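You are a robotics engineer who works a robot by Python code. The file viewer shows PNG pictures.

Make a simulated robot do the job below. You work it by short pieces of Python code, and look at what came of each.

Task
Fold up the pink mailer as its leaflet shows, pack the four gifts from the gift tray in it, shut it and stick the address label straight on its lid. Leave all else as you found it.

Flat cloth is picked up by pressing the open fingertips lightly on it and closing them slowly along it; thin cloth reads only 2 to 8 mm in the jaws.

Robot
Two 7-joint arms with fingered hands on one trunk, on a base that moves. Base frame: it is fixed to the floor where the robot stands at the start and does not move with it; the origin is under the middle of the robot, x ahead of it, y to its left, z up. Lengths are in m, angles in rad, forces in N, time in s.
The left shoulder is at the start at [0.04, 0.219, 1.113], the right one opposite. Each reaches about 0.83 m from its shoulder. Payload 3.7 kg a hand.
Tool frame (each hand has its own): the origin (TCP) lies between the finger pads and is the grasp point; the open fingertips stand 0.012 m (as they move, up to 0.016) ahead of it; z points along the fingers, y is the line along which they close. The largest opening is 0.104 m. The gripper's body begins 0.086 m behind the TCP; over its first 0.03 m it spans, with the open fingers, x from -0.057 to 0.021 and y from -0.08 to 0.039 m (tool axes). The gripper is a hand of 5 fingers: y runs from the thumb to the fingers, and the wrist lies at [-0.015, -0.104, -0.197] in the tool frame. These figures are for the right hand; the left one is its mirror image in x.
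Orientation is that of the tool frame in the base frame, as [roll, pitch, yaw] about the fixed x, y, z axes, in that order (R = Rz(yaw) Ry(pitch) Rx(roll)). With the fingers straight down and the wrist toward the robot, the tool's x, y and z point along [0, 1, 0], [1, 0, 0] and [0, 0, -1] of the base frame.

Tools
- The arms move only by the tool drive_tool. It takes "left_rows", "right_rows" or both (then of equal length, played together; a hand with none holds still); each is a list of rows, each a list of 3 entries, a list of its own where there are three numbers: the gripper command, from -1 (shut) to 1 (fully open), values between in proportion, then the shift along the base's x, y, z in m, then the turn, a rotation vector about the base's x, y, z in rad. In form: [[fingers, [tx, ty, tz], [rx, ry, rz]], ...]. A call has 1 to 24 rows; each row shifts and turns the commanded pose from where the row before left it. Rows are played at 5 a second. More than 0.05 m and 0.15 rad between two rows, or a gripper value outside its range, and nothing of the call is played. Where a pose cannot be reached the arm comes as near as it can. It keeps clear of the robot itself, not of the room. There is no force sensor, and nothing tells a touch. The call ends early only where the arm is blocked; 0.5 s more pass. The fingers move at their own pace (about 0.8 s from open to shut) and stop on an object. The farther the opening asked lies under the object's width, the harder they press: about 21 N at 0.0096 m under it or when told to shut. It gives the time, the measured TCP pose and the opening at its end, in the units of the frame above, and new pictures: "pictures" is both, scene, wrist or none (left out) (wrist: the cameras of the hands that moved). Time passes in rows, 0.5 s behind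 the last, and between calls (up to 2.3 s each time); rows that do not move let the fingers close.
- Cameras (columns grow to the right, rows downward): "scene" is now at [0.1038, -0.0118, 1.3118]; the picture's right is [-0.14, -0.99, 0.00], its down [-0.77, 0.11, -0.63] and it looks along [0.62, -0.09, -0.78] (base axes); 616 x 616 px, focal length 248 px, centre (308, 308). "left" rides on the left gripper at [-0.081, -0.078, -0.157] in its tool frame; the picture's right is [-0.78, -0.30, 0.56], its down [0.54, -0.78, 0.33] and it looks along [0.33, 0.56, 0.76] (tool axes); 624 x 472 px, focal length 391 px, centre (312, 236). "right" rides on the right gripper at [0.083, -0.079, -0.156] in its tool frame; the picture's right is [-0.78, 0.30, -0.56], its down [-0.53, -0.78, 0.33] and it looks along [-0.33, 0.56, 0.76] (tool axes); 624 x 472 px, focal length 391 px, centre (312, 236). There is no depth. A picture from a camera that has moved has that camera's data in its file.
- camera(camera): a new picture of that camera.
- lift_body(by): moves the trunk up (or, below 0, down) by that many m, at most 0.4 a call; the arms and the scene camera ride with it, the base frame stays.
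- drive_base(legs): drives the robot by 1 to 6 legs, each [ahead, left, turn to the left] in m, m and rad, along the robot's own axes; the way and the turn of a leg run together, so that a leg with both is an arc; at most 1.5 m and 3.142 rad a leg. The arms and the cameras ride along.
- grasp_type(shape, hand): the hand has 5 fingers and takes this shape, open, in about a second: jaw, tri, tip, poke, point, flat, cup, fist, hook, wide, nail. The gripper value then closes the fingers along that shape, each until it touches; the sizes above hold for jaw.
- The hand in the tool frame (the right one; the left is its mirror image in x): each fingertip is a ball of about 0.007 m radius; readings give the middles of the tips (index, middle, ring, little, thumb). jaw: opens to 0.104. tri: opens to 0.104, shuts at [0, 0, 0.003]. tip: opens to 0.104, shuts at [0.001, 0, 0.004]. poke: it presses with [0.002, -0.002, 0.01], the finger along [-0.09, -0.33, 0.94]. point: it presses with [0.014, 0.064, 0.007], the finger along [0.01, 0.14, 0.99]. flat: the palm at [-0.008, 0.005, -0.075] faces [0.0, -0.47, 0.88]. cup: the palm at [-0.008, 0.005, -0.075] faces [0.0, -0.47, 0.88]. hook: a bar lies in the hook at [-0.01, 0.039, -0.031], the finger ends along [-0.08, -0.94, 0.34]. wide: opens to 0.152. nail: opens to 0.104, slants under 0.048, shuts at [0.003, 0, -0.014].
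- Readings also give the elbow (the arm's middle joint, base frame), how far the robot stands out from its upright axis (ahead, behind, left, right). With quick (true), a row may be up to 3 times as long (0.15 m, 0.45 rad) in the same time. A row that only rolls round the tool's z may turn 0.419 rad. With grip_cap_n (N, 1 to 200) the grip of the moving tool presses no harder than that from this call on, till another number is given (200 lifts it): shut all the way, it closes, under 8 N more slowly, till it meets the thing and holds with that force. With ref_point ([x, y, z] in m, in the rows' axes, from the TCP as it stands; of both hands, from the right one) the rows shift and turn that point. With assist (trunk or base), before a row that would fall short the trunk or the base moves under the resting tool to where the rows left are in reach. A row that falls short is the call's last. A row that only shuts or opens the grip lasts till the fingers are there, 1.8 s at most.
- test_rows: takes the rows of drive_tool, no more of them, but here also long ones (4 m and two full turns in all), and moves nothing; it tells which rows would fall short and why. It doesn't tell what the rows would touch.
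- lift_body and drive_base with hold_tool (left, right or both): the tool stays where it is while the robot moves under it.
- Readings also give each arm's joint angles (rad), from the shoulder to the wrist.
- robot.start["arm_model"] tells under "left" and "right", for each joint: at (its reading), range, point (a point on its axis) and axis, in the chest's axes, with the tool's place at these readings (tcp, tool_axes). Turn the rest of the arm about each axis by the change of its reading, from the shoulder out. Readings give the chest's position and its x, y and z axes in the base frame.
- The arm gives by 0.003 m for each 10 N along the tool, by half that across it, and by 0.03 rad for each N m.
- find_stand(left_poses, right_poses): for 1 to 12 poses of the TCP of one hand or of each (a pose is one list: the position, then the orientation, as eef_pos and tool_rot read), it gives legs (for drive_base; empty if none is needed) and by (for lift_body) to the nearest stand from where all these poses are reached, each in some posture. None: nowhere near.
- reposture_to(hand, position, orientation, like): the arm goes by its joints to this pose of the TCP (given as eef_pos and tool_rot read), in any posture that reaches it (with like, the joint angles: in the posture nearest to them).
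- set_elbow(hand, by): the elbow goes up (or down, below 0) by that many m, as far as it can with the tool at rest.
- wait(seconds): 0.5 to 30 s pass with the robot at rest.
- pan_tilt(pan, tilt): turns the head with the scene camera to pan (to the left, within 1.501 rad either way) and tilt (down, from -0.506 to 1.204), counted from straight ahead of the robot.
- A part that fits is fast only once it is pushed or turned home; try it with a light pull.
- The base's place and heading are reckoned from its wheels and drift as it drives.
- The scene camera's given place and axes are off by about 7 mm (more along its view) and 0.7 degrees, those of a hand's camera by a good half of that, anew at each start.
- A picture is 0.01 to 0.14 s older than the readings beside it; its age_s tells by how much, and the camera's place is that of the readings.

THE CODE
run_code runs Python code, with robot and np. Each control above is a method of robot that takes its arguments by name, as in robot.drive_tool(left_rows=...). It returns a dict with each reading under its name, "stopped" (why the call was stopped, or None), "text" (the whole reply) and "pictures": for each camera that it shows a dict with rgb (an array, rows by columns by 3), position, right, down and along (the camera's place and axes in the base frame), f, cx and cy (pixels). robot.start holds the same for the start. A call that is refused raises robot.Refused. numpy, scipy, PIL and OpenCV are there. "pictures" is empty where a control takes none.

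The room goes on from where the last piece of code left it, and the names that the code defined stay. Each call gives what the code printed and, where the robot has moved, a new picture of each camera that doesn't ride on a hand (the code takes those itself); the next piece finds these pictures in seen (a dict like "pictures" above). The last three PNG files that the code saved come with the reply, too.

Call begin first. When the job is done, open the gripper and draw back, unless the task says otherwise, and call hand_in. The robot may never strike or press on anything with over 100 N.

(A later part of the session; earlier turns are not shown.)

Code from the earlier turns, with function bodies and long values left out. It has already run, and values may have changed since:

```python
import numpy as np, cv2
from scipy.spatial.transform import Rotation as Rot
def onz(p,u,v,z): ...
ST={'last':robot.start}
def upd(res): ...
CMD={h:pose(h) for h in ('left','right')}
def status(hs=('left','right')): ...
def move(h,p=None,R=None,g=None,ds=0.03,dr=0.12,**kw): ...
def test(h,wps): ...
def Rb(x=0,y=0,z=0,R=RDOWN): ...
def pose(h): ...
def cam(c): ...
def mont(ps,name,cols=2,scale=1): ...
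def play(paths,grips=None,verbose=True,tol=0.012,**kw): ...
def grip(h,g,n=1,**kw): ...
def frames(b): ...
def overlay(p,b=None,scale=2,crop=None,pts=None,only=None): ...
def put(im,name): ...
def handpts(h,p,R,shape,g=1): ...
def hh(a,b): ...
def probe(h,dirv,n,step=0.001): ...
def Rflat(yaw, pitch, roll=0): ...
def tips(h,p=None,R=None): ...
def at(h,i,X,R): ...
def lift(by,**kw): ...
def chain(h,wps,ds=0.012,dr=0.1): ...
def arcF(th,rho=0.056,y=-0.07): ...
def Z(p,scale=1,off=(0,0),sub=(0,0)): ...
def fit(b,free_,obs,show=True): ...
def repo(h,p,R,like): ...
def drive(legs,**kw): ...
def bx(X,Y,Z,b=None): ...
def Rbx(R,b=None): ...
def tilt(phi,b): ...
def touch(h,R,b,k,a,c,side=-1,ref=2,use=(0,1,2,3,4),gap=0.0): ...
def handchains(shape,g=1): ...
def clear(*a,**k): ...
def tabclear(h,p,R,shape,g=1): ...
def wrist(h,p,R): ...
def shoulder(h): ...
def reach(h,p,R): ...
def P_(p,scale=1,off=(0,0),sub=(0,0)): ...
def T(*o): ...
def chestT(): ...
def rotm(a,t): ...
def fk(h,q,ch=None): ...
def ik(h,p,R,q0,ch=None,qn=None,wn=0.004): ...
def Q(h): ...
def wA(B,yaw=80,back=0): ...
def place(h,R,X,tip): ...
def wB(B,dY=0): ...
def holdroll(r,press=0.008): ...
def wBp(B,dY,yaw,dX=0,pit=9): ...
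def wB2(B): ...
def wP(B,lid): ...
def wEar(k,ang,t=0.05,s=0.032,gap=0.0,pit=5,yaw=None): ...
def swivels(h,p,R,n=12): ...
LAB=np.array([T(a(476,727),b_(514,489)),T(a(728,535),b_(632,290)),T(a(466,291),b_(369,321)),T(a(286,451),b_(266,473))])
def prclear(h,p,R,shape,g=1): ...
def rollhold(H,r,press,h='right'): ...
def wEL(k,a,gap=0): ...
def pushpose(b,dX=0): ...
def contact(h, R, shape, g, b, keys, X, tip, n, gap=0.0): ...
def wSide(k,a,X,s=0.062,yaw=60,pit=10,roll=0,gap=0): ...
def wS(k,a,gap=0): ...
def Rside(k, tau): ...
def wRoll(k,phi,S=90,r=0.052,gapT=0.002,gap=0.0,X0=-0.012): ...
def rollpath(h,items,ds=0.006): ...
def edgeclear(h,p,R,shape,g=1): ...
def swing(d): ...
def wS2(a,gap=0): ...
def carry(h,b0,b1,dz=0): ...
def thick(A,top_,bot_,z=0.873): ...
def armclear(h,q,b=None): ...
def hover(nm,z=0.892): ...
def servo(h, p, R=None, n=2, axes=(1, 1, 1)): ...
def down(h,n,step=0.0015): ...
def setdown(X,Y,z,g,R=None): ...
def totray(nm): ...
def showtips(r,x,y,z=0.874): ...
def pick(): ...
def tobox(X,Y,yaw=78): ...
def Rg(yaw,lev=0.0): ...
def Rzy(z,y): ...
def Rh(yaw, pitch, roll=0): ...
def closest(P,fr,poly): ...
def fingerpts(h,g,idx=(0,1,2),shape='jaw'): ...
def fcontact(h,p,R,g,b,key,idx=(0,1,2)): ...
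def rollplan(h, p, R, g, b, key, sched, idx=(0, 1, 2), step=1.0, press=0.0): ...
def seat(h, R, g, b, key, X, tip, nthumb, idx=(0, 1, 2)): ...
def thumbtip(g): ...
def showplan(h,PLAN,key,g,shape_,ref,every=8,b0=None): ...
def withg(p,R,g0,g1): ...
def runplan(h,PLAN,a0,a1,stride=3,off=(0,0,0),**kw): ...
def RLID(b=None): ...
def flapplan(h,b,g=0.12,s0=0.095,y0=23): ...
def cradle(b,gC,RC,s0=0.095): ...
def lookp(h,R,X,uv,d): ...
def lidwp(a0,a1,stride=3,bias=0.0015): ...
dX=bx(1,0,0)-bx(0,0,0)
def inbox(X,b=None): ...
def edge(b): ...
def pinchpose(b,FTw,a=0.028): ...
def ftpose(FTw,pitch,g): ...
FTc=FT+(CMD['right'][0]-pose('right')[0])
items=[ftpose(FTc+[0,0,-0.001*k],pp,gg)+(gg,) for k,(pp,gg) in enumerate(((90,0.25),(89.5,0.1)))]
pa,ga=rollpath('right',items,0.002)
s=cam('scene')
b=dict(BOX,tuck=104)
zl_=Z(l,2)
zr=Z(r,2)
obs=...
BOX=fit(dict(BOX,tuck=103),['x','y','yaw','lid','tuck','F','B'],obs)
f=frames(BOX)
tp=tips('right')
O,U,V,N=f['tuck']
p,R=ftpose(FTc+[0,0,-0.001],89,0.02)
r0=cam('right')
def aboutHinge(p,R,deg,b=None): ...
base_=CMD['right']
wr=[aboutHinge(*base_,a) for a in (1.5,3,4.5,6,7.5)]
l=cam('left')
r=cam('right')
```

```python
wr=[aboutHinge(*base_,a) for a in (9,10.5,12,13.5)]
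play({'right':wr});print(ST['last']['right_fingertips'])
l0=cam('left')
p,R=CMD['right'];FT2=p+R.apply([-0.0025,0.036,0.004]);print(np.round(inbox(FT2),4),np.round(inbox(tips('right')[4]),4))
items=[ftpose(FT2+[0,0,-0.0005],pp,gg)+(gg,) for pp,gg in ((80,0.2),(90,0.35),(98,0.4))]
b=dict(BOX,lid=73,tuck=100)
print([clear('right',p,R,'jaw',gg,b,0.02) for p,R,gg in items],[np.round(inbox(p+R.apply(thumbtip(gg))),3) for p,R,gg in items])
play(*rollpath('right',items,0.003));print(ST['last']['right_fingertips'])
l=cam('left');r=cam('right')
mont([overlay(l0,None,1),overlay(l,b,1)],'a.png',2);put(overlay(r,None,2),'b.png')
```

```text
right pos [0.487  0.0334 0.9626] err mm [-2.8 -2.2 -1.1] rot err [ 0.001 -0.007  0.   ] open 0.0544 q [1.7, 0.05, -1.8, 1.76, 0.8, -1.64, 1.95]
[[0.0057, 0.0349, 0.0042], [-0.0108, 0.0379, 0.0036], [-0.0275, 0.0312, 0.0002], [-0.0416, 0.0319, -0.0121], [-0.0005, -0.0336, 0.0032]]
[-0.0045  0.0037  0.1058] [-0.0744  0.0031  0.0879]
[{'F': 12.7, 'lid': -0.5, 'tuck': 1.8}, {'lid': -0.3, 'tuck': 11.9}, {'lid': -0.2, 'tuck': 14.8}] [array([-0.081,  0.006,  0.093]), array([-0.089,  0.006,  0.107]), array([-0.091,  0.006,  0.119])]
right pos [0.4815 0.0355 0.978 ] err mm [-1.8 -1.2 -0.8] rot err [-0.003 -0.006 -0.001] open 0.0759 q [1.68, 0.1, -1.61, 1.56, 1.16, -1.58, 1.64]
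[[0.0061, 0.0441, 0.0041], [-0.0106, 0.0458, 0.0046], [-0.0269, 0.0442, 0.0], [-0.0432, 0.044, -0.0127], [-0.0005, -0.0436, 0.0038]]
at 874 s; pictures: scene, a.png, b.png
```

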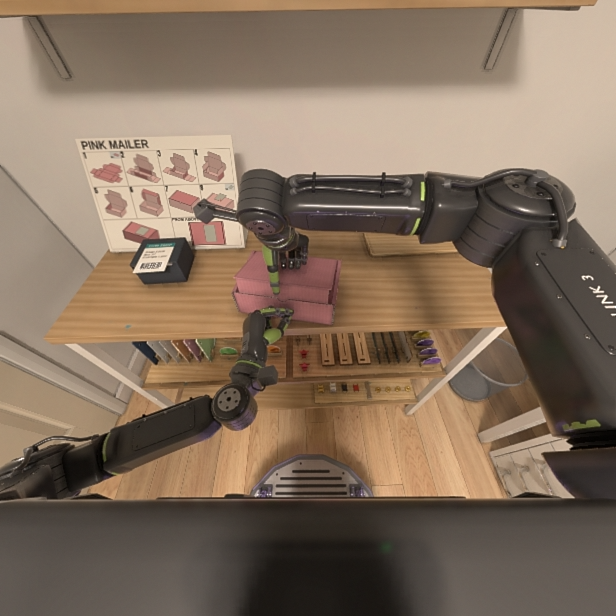

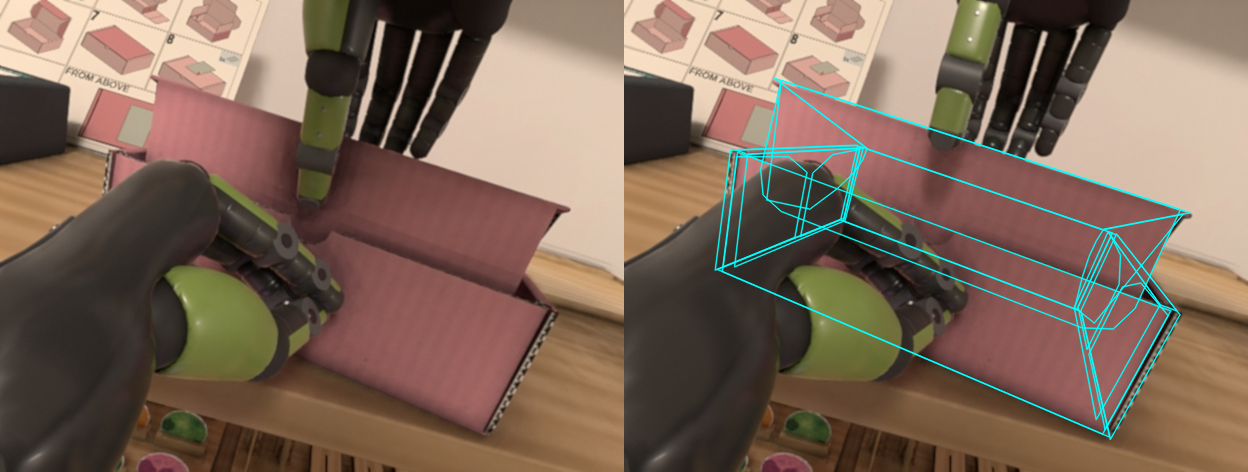

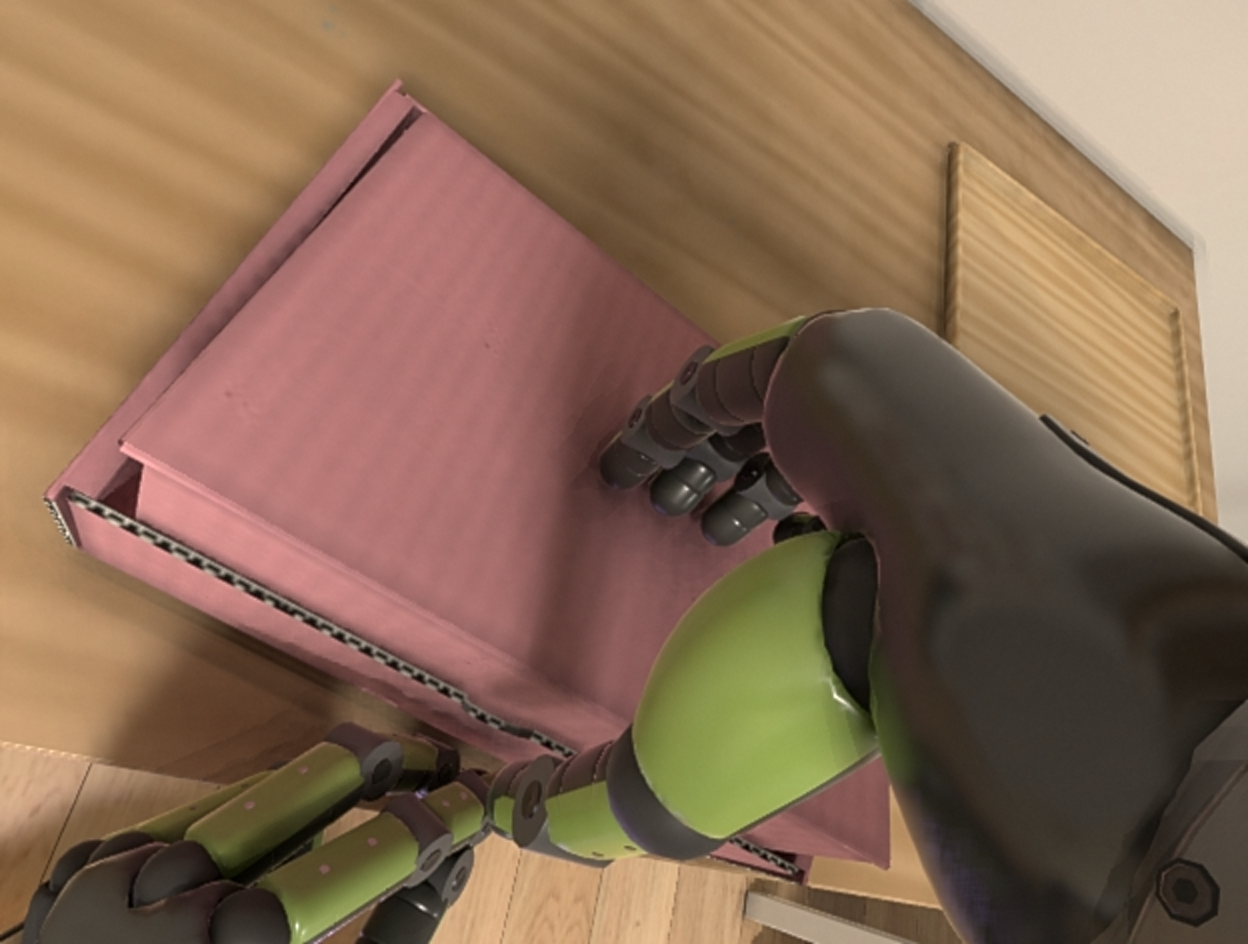

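```python
move('left',CMD['left'][0]-0.025*dX,verbose=False)
BOX.update(lid=73,tuck=100)
p,R=CMD['right'];FT3=p+R.apply([-0.0025,0.0445,0.004])
def pressto(a): return (aboutHinge(FT3,R,a-73)[0]-R.apply([-0.0025,0.0445,0.004]),R)
print(np.round(inbox(pressto(90)[0]+R.apply([-0.0025,0.0445,0.004])),4),hh(('left',)+CMD['left']+('tri',-1),('right',)+pressto(93)+('jaw',0.4)))
play({'right':[pressto(a) for a in (75,77,79,81,83)]});l0=cam('left')
play({'right':[pressto(a) for a in (85,87,88.5)]});print(ST['last']['right_fingertips'],np.round(inbox(tips('right')),4))
l=cam('left');r=cam('right')
mont([overlay(l0,None,1),overlay(l,None,1)],'a.png',2);put(overlay(r,None,2),'b.png')
```

```text
[-0.0096  0.0037  0.0812] 29.1
right pos [0.4772 0.0367 0.9626] err mm [-1.6 -0.7 -2.1] rot err [-0.003 -0.006 -0.001] open 0.0753 q [1.67, 0.1, -1.63, 1.58, 1.16, -1.57, 1.66]
right pos [0.4755 0.0362 0.956 ] err mm [-1.9 -1.5 -0.6] rot err [-0.001 -0.008 -0.003] open 0.0759 q [1.66, 0.1, -1.64, 1.58, 1.14, -1.56, 1.68]
[[0.0061, 0.0441, 0.0041], [-0.0105, 0.0442, 0.0046], [-0.0269, 0.0442, 0.0], [-0.0432, 0.044, -0.0127], [-0.0001, -0.0447, 0.0027]] [[-0.0113  0.0104  0.0831]
 [-0.0113 -0.0062  0.0826]
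 [-0.0108 -0.0226  0.0872]
 [-0.0093 -0.0389  0.0998]
 [-0.0992  0.0045  0.0962]]
at 877 s; pictures: scene, a.png, b.png
```

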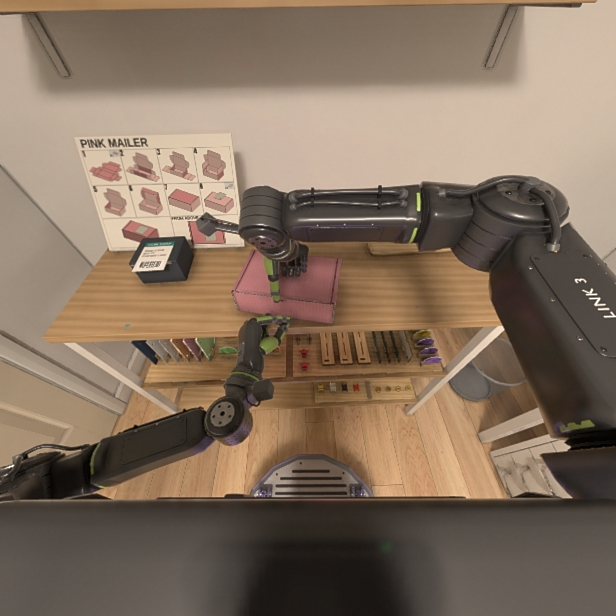

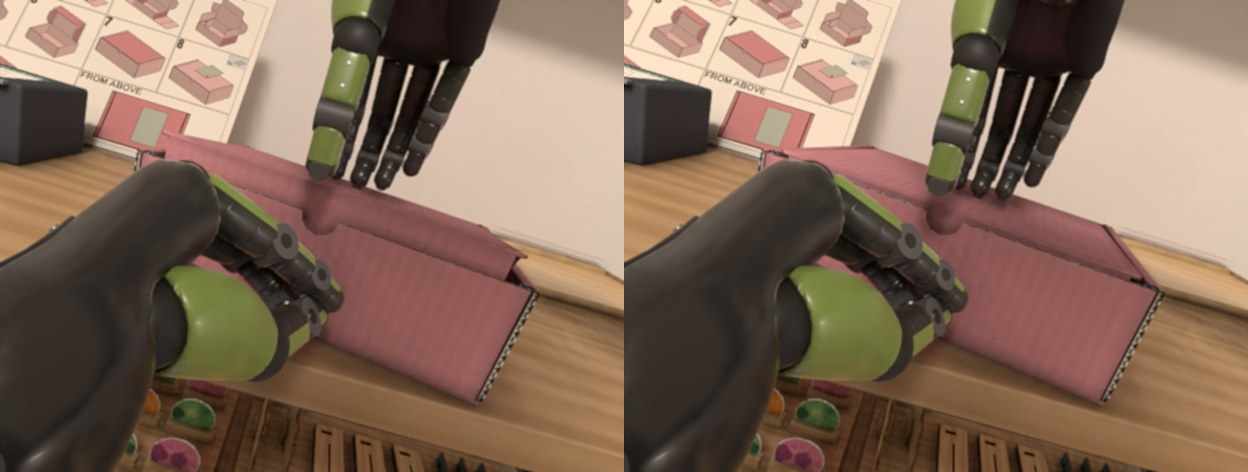

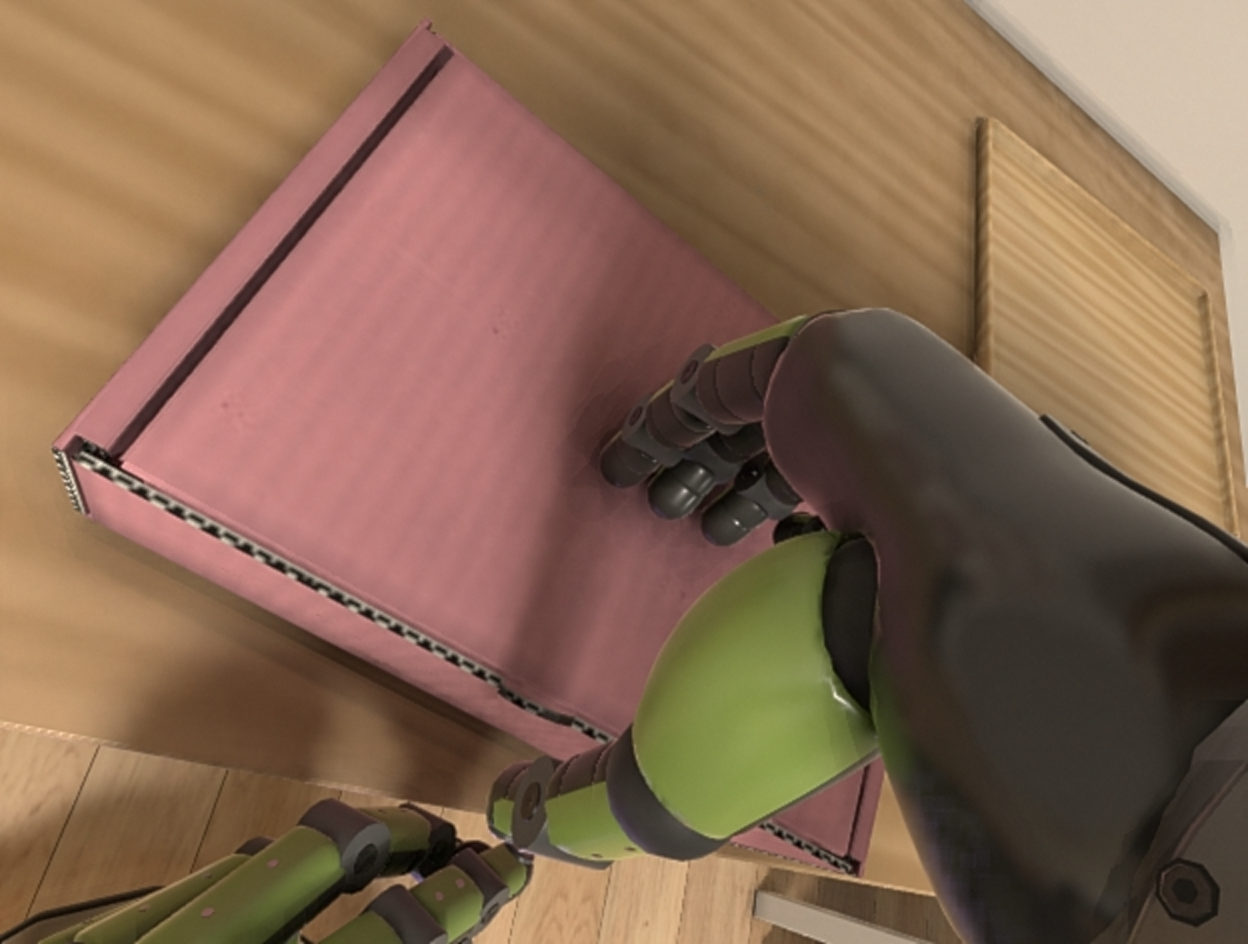

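```python
down('right',4,0.0012)
print(np.round(inbox(tips('right')),4))
upd(robot.wait(seconds=6));l0=cam('left')
move('right',CMD['right'][0]+[0,0,0.016],ds=0.003)
upd(robot.wait(seconds=2));l=cam('left');r=cam('right');print(np.round(inbox(tips('right')),4))
mont([overlay(l0,None,2,(120,100,600,420)),overlay(l,None,2,(120,100,600,420))],'a.png',1);put(overlay(r,None,2),'b.png')
```

```text
cmd 0.9554 pos [0.4756 0.0362 0.9556] tips [[0.0058, 0.0413, 0.0041], [-0.0105, 0.0442, 0.0046], [-0.0001, -0.0447, 0.0027]] rot [-0.003 -0.008 -0.003]
cmd 0.9542 pos [0.4756 0.0359 0.9527] tips [[0.0063, 0.0425, 0.0046], [-0.0112, 0.0421, 0.0043], [-0.0001, -0.0447, 0.0027]] rot [-0.003 -0.006 -0.001]
cmd 0.953 pos [0.4757 0.0359 0.9522] tips [[0.0063, 0.0425, 0.0046], [-0.0112, 0.0421, 0.0043], [-0.0001, -0.0447, 0.0027]] rot [-0.003 -0.006 -0.001]
cmd 0.9518 pos [0.4765 0.0346 0.951 ] tips [[0.0063, 0.0425, 0.0046], [-0.0112, 0.0421, 0.0043], [-0.0001, -0.0447, 0.0027]] rot [-0.003 -0.008 -0.003]
[[-0.0117  0.0092  0.0779]
 [-0.0121 -0.0083  0.0782]
 [-0.0095 -0.024   0.0823]
 [-0.0081 -0.0403  0.0949]
 [-0.0979  0.003   0.0912]]
right pos [0.476  0.0349 0.9663] err mm [-1.5 -2.8 -1.5] rot err [-0.003 -0.006 -0.001] open 0.0757 q [1.67, 0.1, -1.62, 1.58, 1.16, -1.57, 1.66]
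[[-0.0124  0.0092  0.093 ]
 [-0.011  -0.0072  0.0934]
 [-0.0102 -0.0238  0.0974]
 [-0.0088 -0.0401  0.11  ]
 [-0.0987  0.0031  0.1065]]
at 889 s; pictures: scene, a.png, b.png
```

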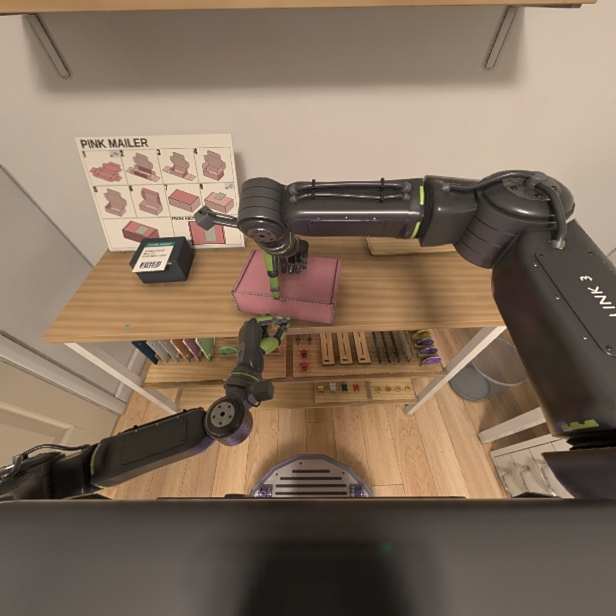

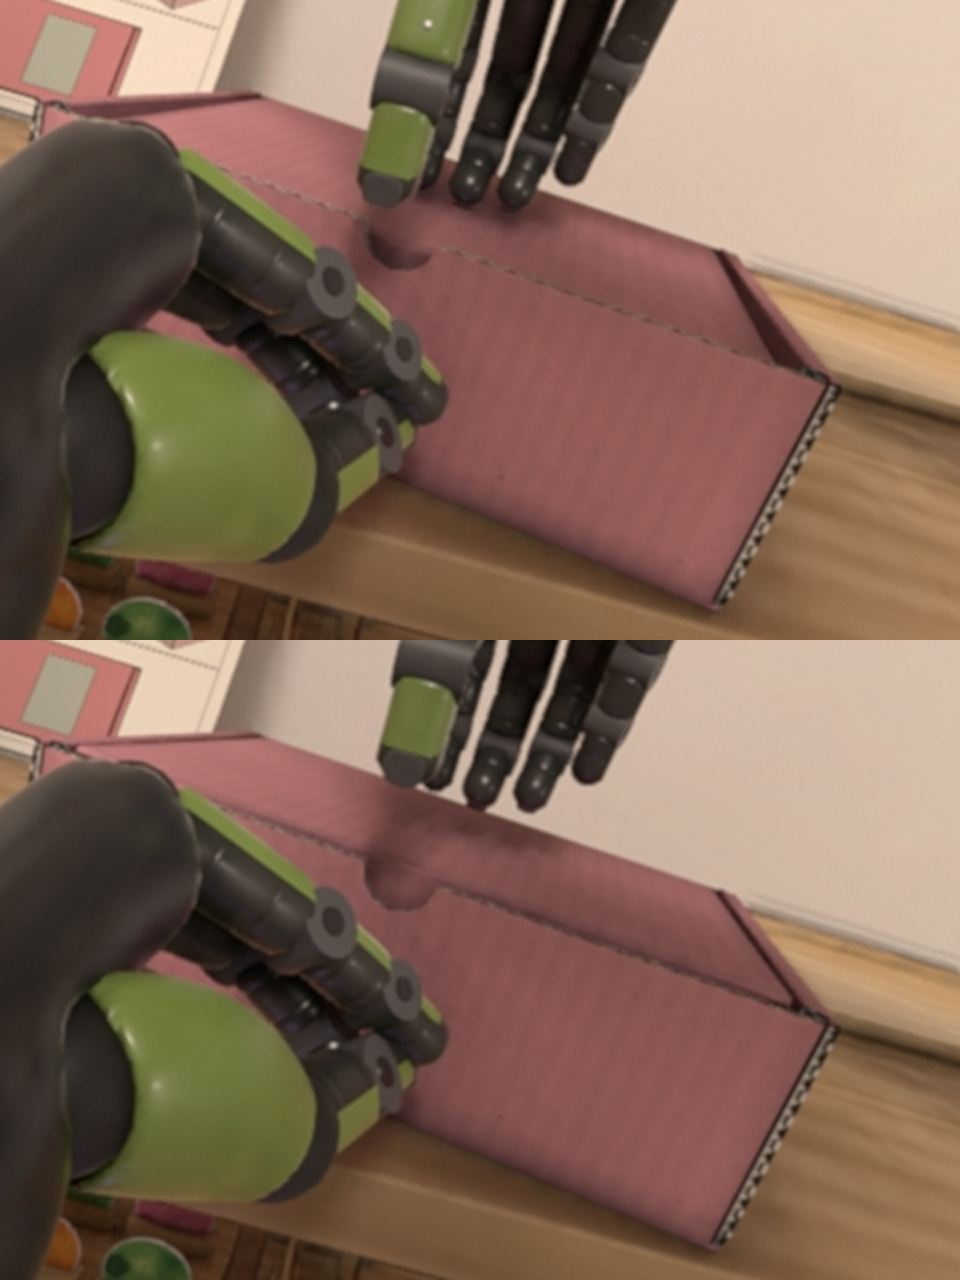

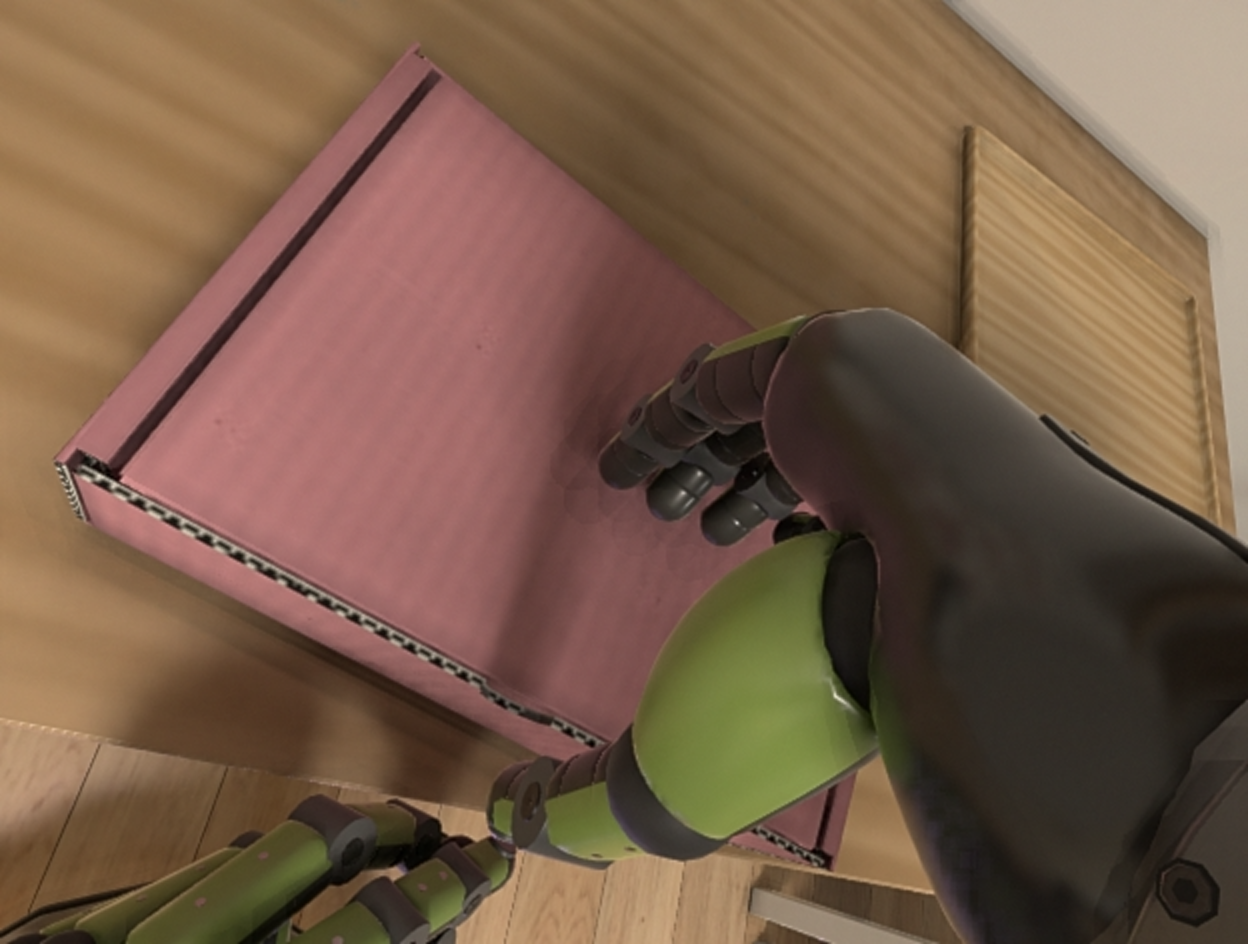

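```python
BOX.update(lid=90,B=90,F=90,tuck=90,DL=90,DR=100)
wr=chain('right',[(CMD['right'][0]+[0,0,0.05],CMD['right'][1]),((0.53,-0.17,1.02),Rb(z=50))],0.025,0.12)
t=test('right',wr)
assert 'every row' in t['text']
play({'right':wr})
LABC=np.mean(LAB,0);print(LABC,LAB)
RP=Rh(4.8,16,0)
wl=chain('left',[(CMD['left'][0]+[-0.005,0.02,0.10],CMD['left'][1]),((0.47,0.22,1.01),Rh(-15,25,-25)),((0.475,0.368,0.965),RP)],0.02,0.1)
print([reach('left',*x) for x in wl[::2]],min(min(list(clear('left',p,R,'tri',-1,BOX,1).values())) for p,R in wl),min(prclear('left',p,R,'tri',0) for p,R in wl),len(wl))
t=test('left',wl[:24])
q=Q('left')
for p,R in wl: q,e=ik('left',p,R,q)
print(np.round(q,2),np.round(fk('left',q)[2][3],2))
```

```text
every row is in reach
right fingertips at the last pose, as now bent (base frame): [[0.674, -0.389, 1.014], [0.689, -0.397, 1.014], [0.702, -0.406, 1.018], [0.716, -0.415, 1.031], [0.631, -0.466, 1.015]]
right pos [ 0.5308 -0.1749  1.0181] err mm [ 0.8 -4.9 -1.9] rot err [ 0.004 -0.002  0.003] open 0.0757 q [1.59, 0.82, -1.42, 1.65, 1.63, -1.09, -0.04]
[0.59928477 0.37780445 0.93568004] [[0.53988039 0.41096746 0.93526   ]
 [0.54600381 0.33534461 0.93621231]
 [0.65804628 0.34452272 0.93639209]
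 [0.65320859 0.42038301 0.93485578]]
[0.294, 0.266, 0.24, 0.228, 0.231, 0.239, 0.25, 0.264, 0.282, 0.303, 0.327, 0.355] 29.8 64.1 24
every row is in reach
left fingertips at the last pose, as now bent (base frame): [[0.543, 0.09, 0.966], [0.535, 0.109, 0.963], [0.468, 0.11, 0.98], [0.46, 0.121, 0.979], [0.538, 0.099, 0.965]]
[ 0.29  1.39 -1.05  1.97  1.81  1.21 -0.67] [0.06 0.5  1.09]
at 892 s; pictures: scene
```

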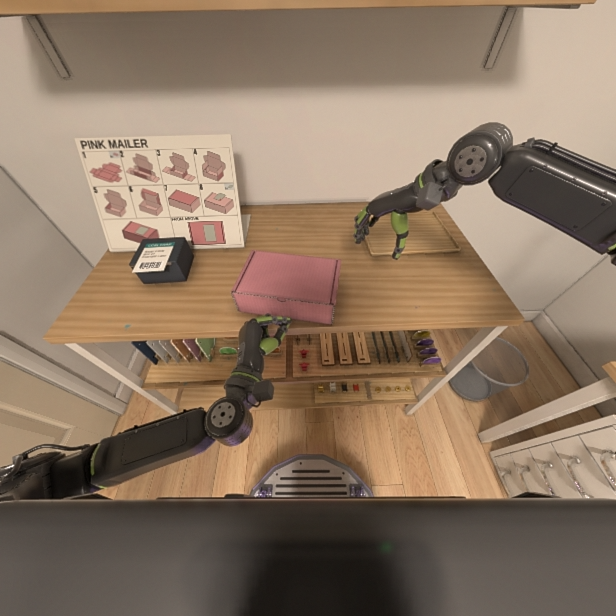

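```python
drive([[-0.06,0,0],[0,0.08,0]]);status()
wl=chain('left',[(CMD['left'][0]+[0.03,0.03,0.085],CMD['left'][1]),((0.45,0.26,1.0),Rh(-15,25,-25)),((0.475,0.368,0.965),RP)],0.02,0.1)
print([reach('left',*x) for x in wl[::2]],min(min(list(clear('left',p,R,'tri',-1,BOX,1).values())) for p,R in wl),min(prclear('left',p,R,'tri',0) for p,R in wl),len(wl))
t=test('left',wl[:24])
assert 'every row' in t['text']
play({'left':wl},{'left':-0.3})
upd(robot.pan_tilt(pan=0.45,tilt=0.8))
l=cam('left');s=cam('scene');r=cam('right')
put(overlay(l,None,2,pts=LAB),'a.png');put(overlay(s,BOX,2,pts=LAB,only=['lid','F']),'b.png');put(overlay(r,BOX,2,pts=LAB,only=['lid','F']),'c.png')
```

```text
base [-0.0671  0.0556  0.    ] 0.001 None [0.607, 0.347, 0.483, 0.509]
left pos [0.3483 0.1068 0.9006] err mm [0. 0. 0.] rot err [0. 0. 0.] open 0.0 q [0.25, 0.71, -1.18, 2.22, 2.12, 1.07, -0.72]
right pos [ 0.4685 -0.0937  1.0179] err mm [0. 0. 0.] rot err [0. 0. 0.] open 0.0757 q [1.6, 0.82, -1.42, 1.66, 1.63, -1.09, -0.04]
[0.297, 0.277, 0.261, 0.267, 0.277, 0.291, 0.307, 0.328, 0.354, 0.384] 78.2 64.1 19
every row is in reach
left fingertips at the last pose, as now bent (base frame): [[0.541, 0.094, 0.964], [0.533, 0.113, 0.961], [0.467, 0.114, 0.979], [0.459, 0.125, 0.978], [0.536, 0.102, 0.964]]
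left pos [0.4755 0.3706 0.964 ] err mm [ 0.5  2.6 -1. ] rot err [ 0.001  0.003 -0.009] open 0.0373 q [0.46, 1.12, -1.05, 1.93, 1.9, 1.08, -0.95]
at 900 s; pictures: scene, a.png, b.png, c.png
```

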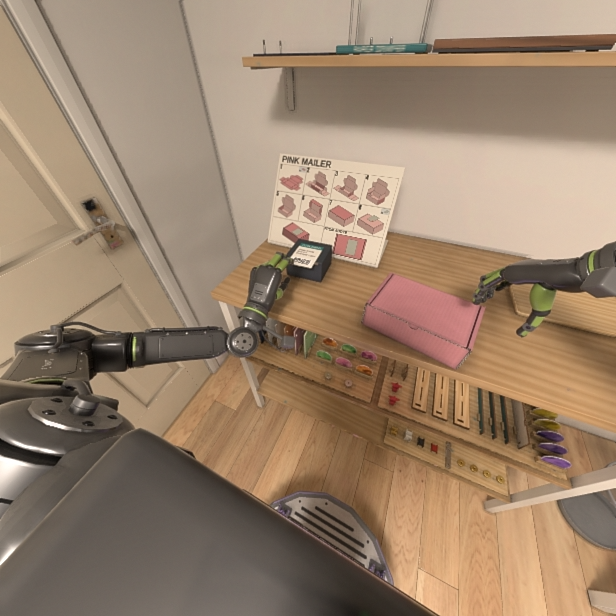

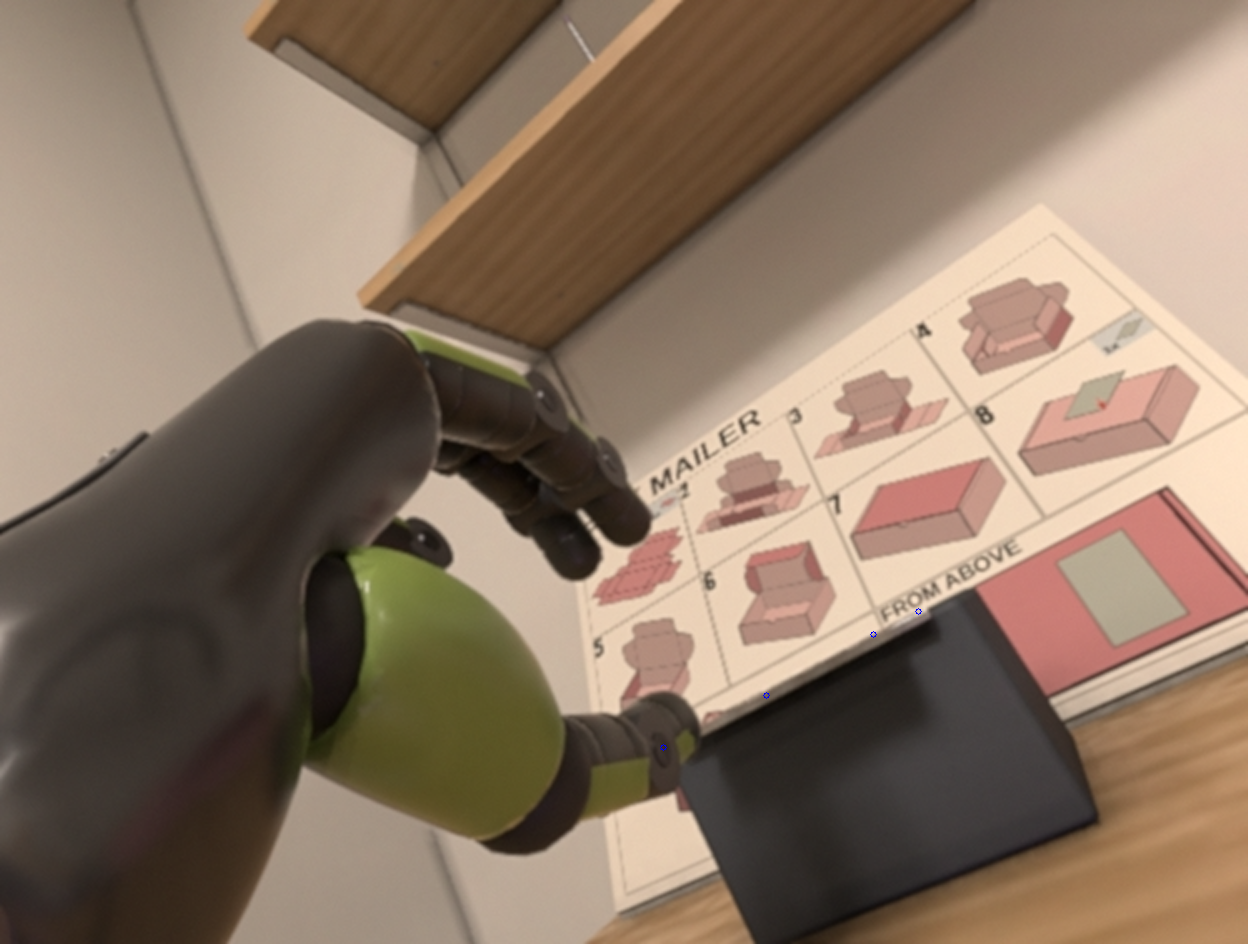

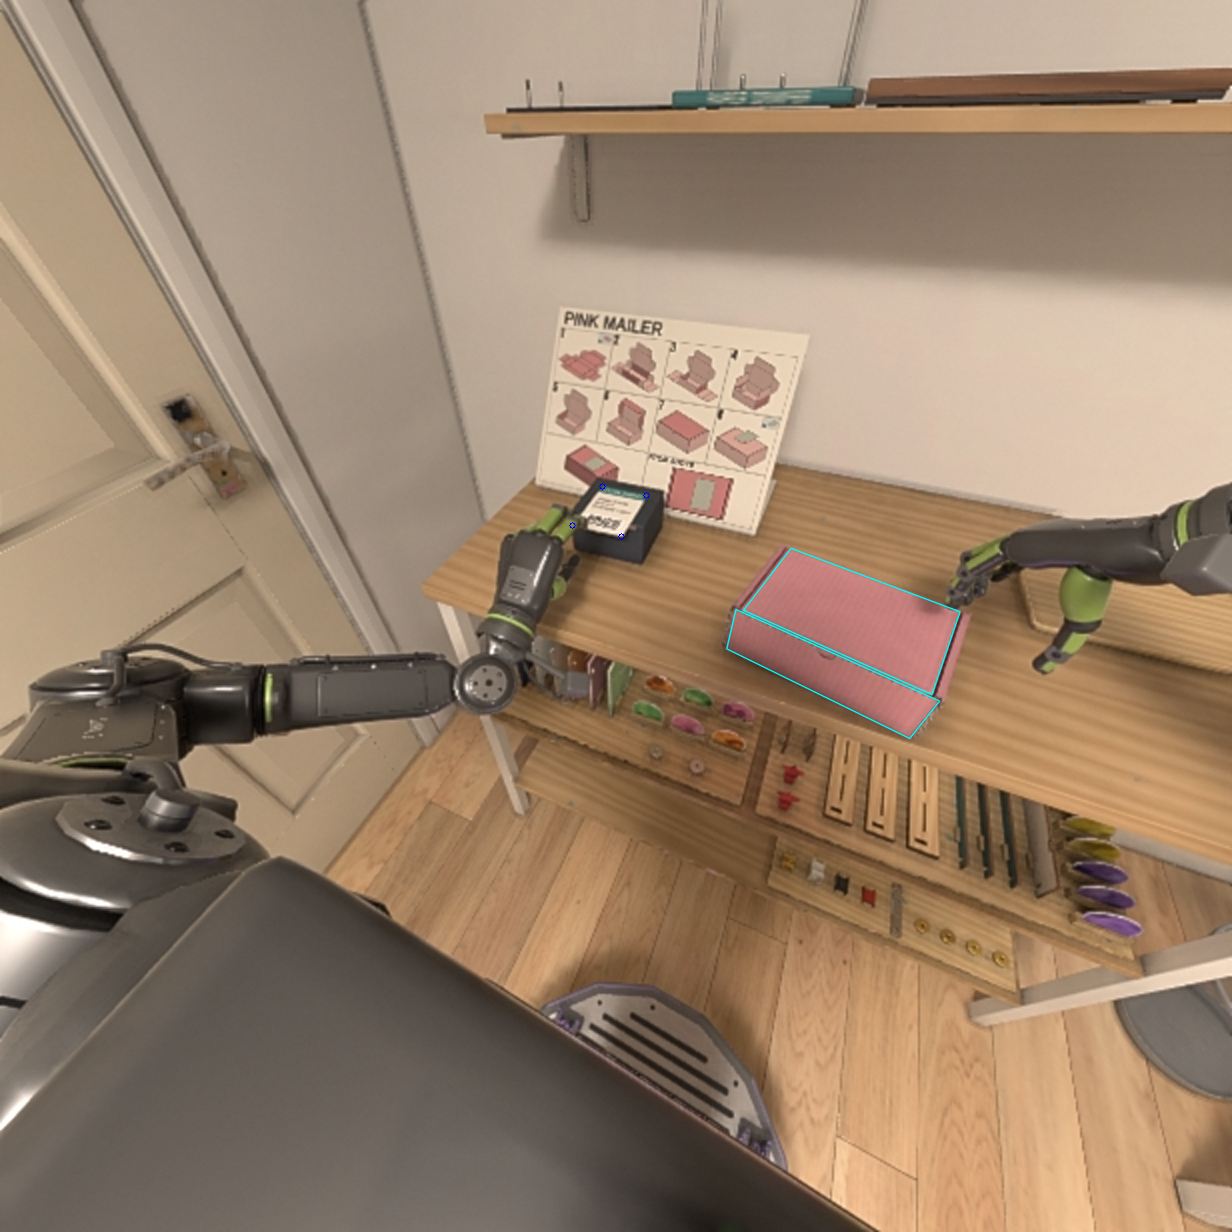

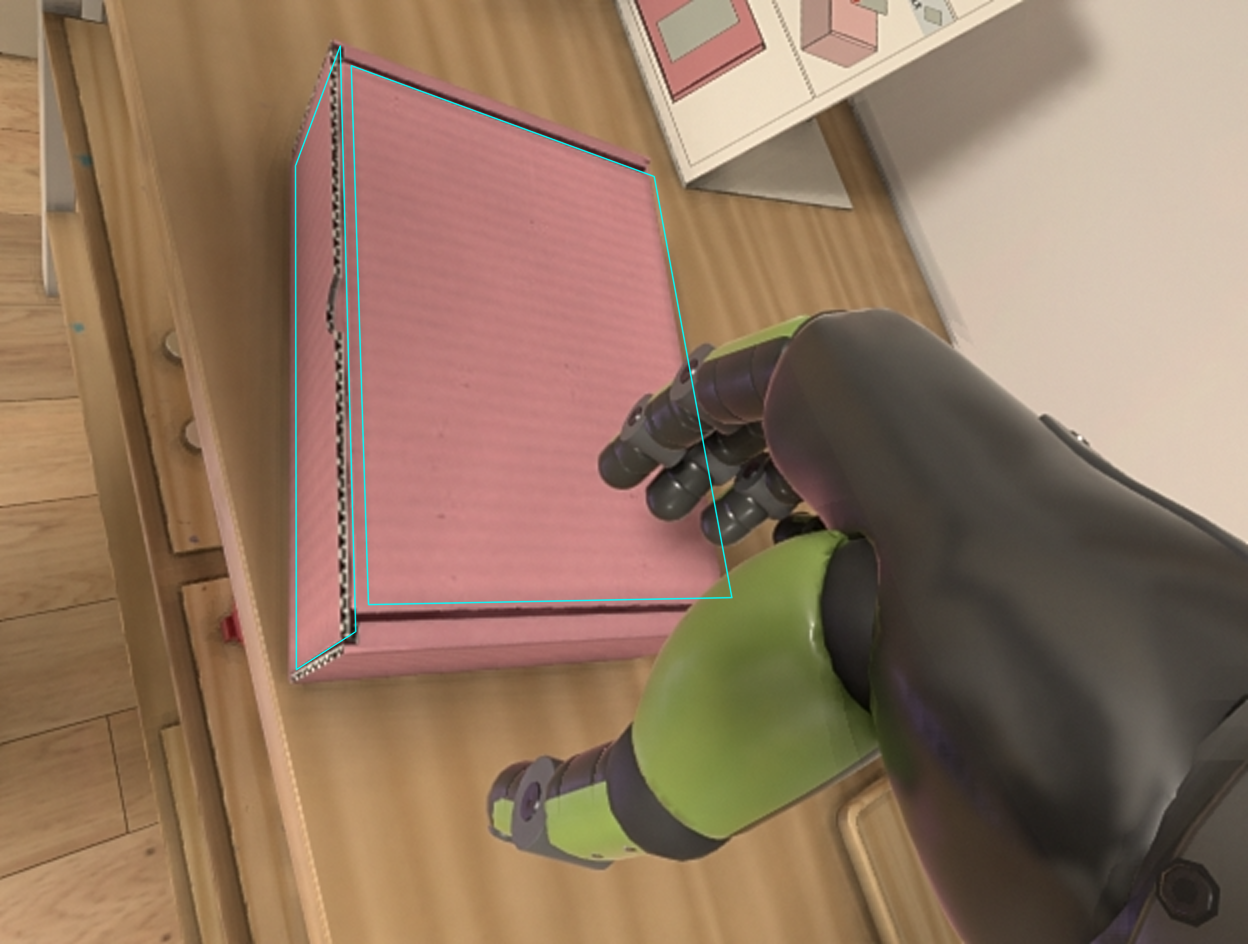

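```python
near=(np.array(LAB[0])+np.array(LAB[1]))/2;ax=np.array([np.cos(np.radians(4.8)),np.sin(np.radians(4.8)),0])
PP_=near+0.011*ax-RP.apply([0,0,0.0035]);print(PP_)
Pp,rr=handpts('left',PP_,RP,'tri',-0.5);m=Pp[:,0]+rr>0.405;print('table',(Pp[m,2]-rr[m]).min()-0.861,reach('left',PP_,RP))
l0=l
play({'left':chain('left',[(PP_-0.035*ax,RP)],0.01,0.1),'right':chain('right',[((0.49,0.06,1.03),Rb(z=85,y=0))],0.02,0.1)},{'left':-0.5})
servo('left',PP_-0.03*ax)
l=cam('left');r=cam('right')
mont([overlay(l0,None,4,(300,260,540,420),pts=LAB),overlay(l,None,4,(260,200,500,380),pts=LAB)],'a.png',1);put(overlay(r,None,2,pts=LAB),'c.png')
```

```text
[0.55055091 0.37379496 0.93670088]
table 0.00967879657364401 0.459
left pos [0.5157 0.3723 0.9369] err mm [0.  1.5 0.2] rot err [ 0.001  0.003 -0.009] open 0.0251 q [0.51, 0.99, -1.06, 1.71, 1.82, 1.01, -0.86]
right pos [0.4871 0.0602 1.029 ] err mm [-2.9  0.2 -1. ] rot err [-0.002  0.005  0.002] open 0.0757 q [1.57, 0.3, -1.32, 1.12, 1.86, -1.29, -0.68]
servo [0.5224 0.3724 0.9358] cmd [0.5195 0.3697 0.9373]
at 903 s; pictures: scene, a.png, c.png
```

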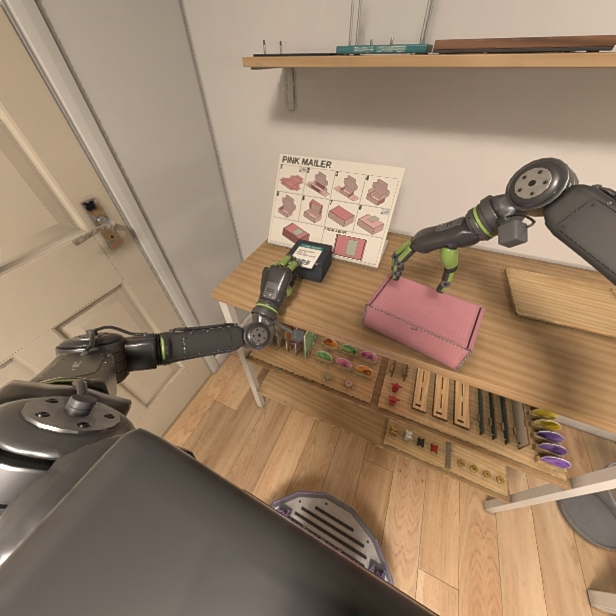

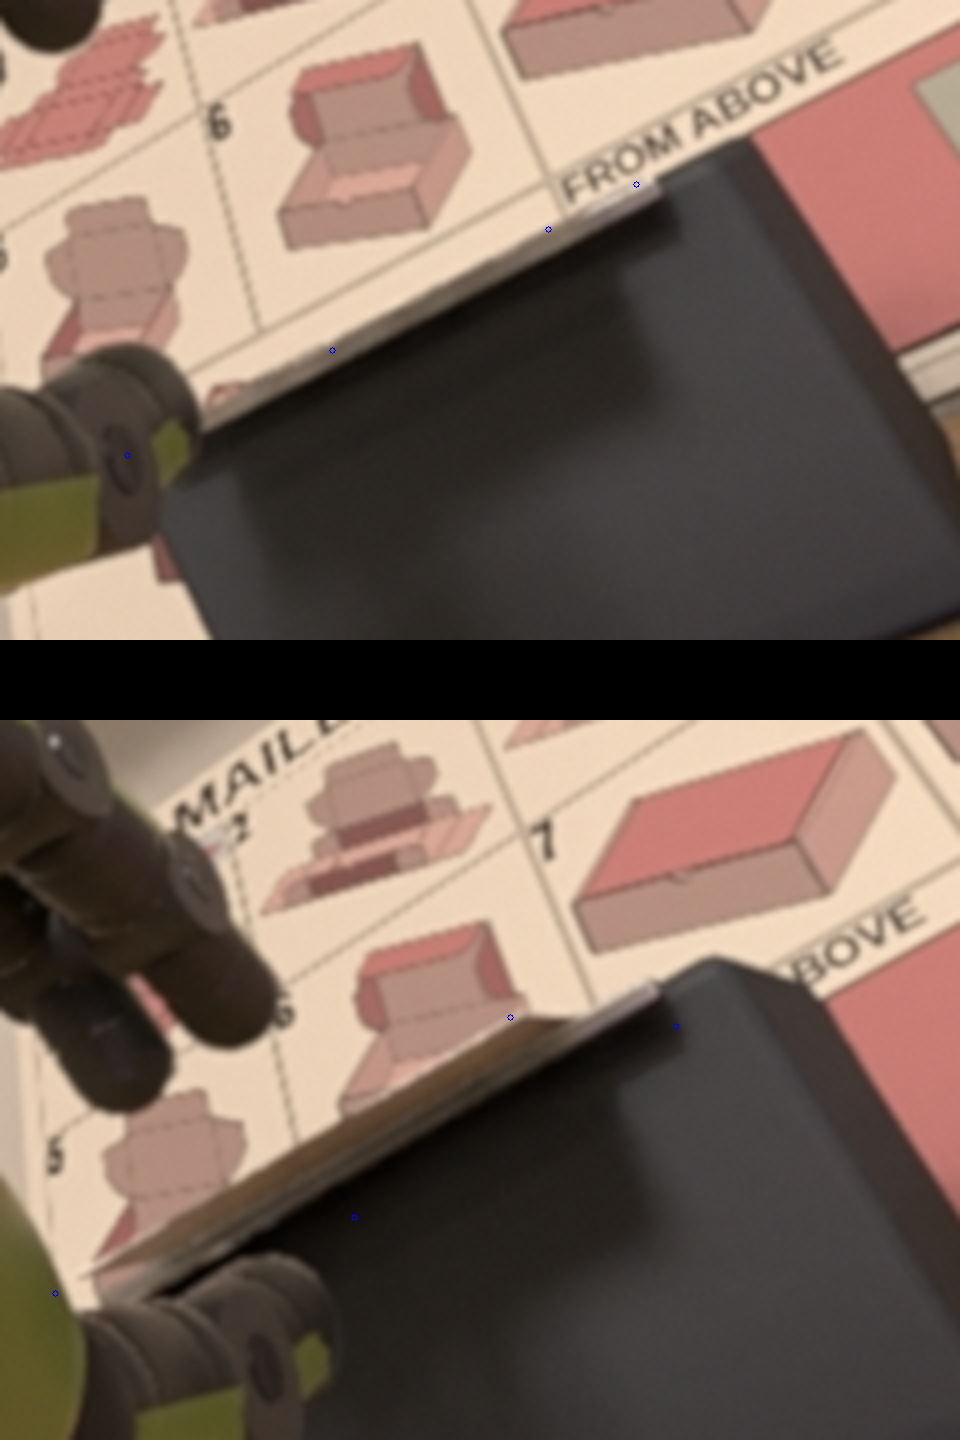

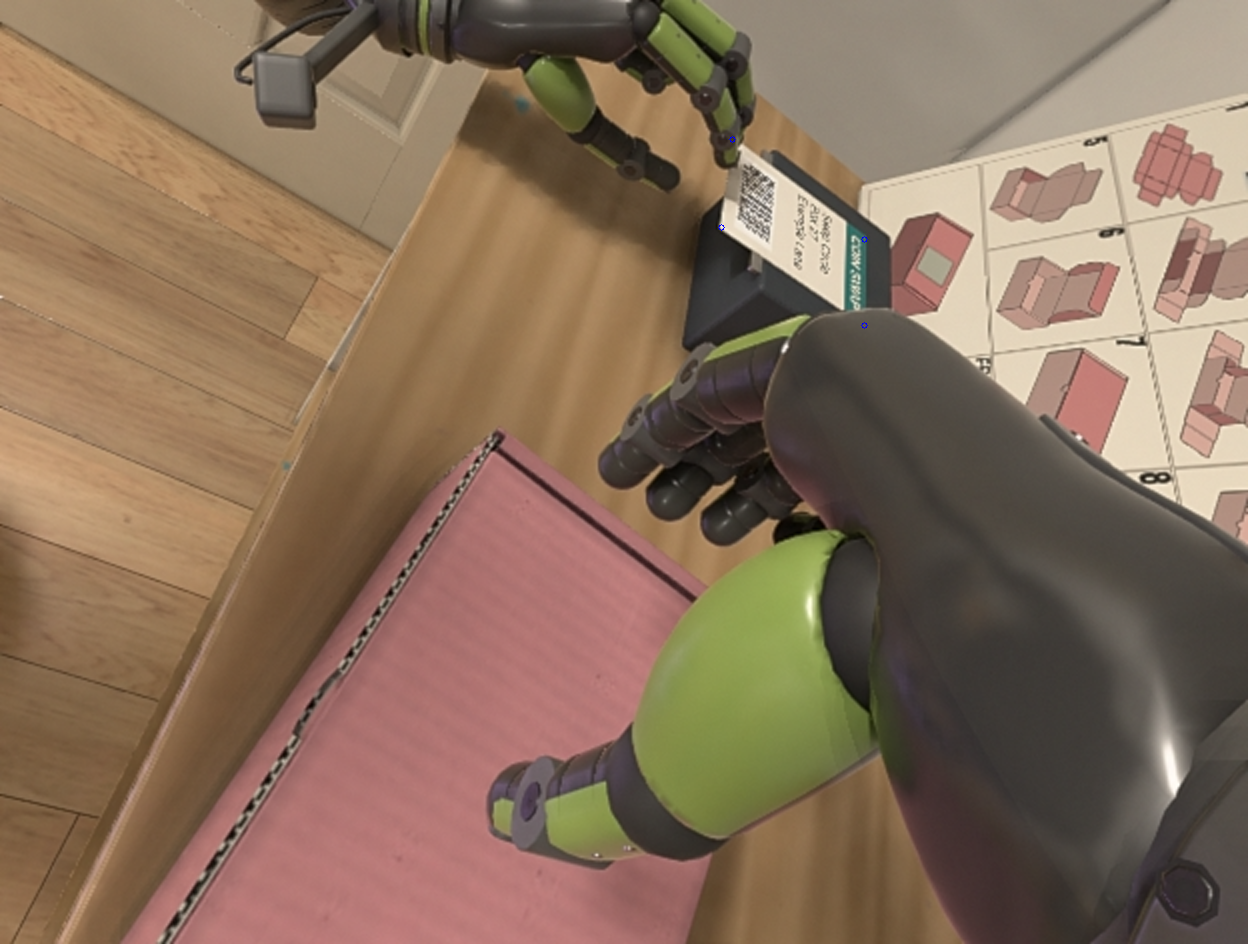

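```python
A=P_(l,4,(260,200),(0,720));B_=P_(r,2)
NR=T(A(527,1016),B_(721,229));NL=T(A(80,1278),B_(741,146))
print(onz(*B_(721,229),0.936),onz(*B_(741,146),0.936),np.linalg.norm(NR-NL))
near2=(NR+NL)/2;print(near2,near)
```

```text
[0.5462 0.3338 0.9358] [[-0.9, -0.3], [-0.1, 0.4]]
[0.5458 0.4101 0.9361] [[0.6, 0.2], [0.0, -0.3]]
[0.54607584 0.33421999 0.936     ] [0.54585064 0.4096131  0.936     ] 0.07628465183490565
[0.54597214 0.37195171 0.9359046 ] [0.5429421  0.37315604 0.93573615]
at 903 s; pictures: none, as the robot has not moved
```

```python
PP_=np.array([0.543,0.3717,0.936])+0.012*ax-RP.apply([0,0,0.0035])
move('left',CMD['left'][0]+(PP_-pose('left')[0])-0.002*ax,ds=0.006,verbose=False);servo('left',PP_)
l0=cam('left')
grip('left',-1,3,grip_cap_n=8);status(('left',))
l=cam('left');r=cam('right')
mont([overlay(l0,None,3,(220,190,500,390)),overlay(l,None,3,(220,190,500,390))],'a.png',1);put(overlay(r,None,4,(250,0,480,180)),'c.png')
```

```text
servo [0.551  0.3746 0.9378] cmd [0.5504 0.3712 0.9383]
grip -1 0.0002 [[-0.009, 0.0044, 0.0037], [0.0087, 0.0043, 0.003], [0.025, -0.0083, -0.0596], [0.0354, -0.0068, -0.0658], [0.0002, -0.0084, 0.0032]]
left pos [0.5516 0.3747 0.9381] err mm [ 1.2  3.5 -0.2] rot err [-0.001  0.001 -0.009] open 0.0002 q [0.58, 0.92, -1.05, 1.58, 1.81, 0.94, -0.83]
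at 908 s; pictures: scene, a.png, c.png
```

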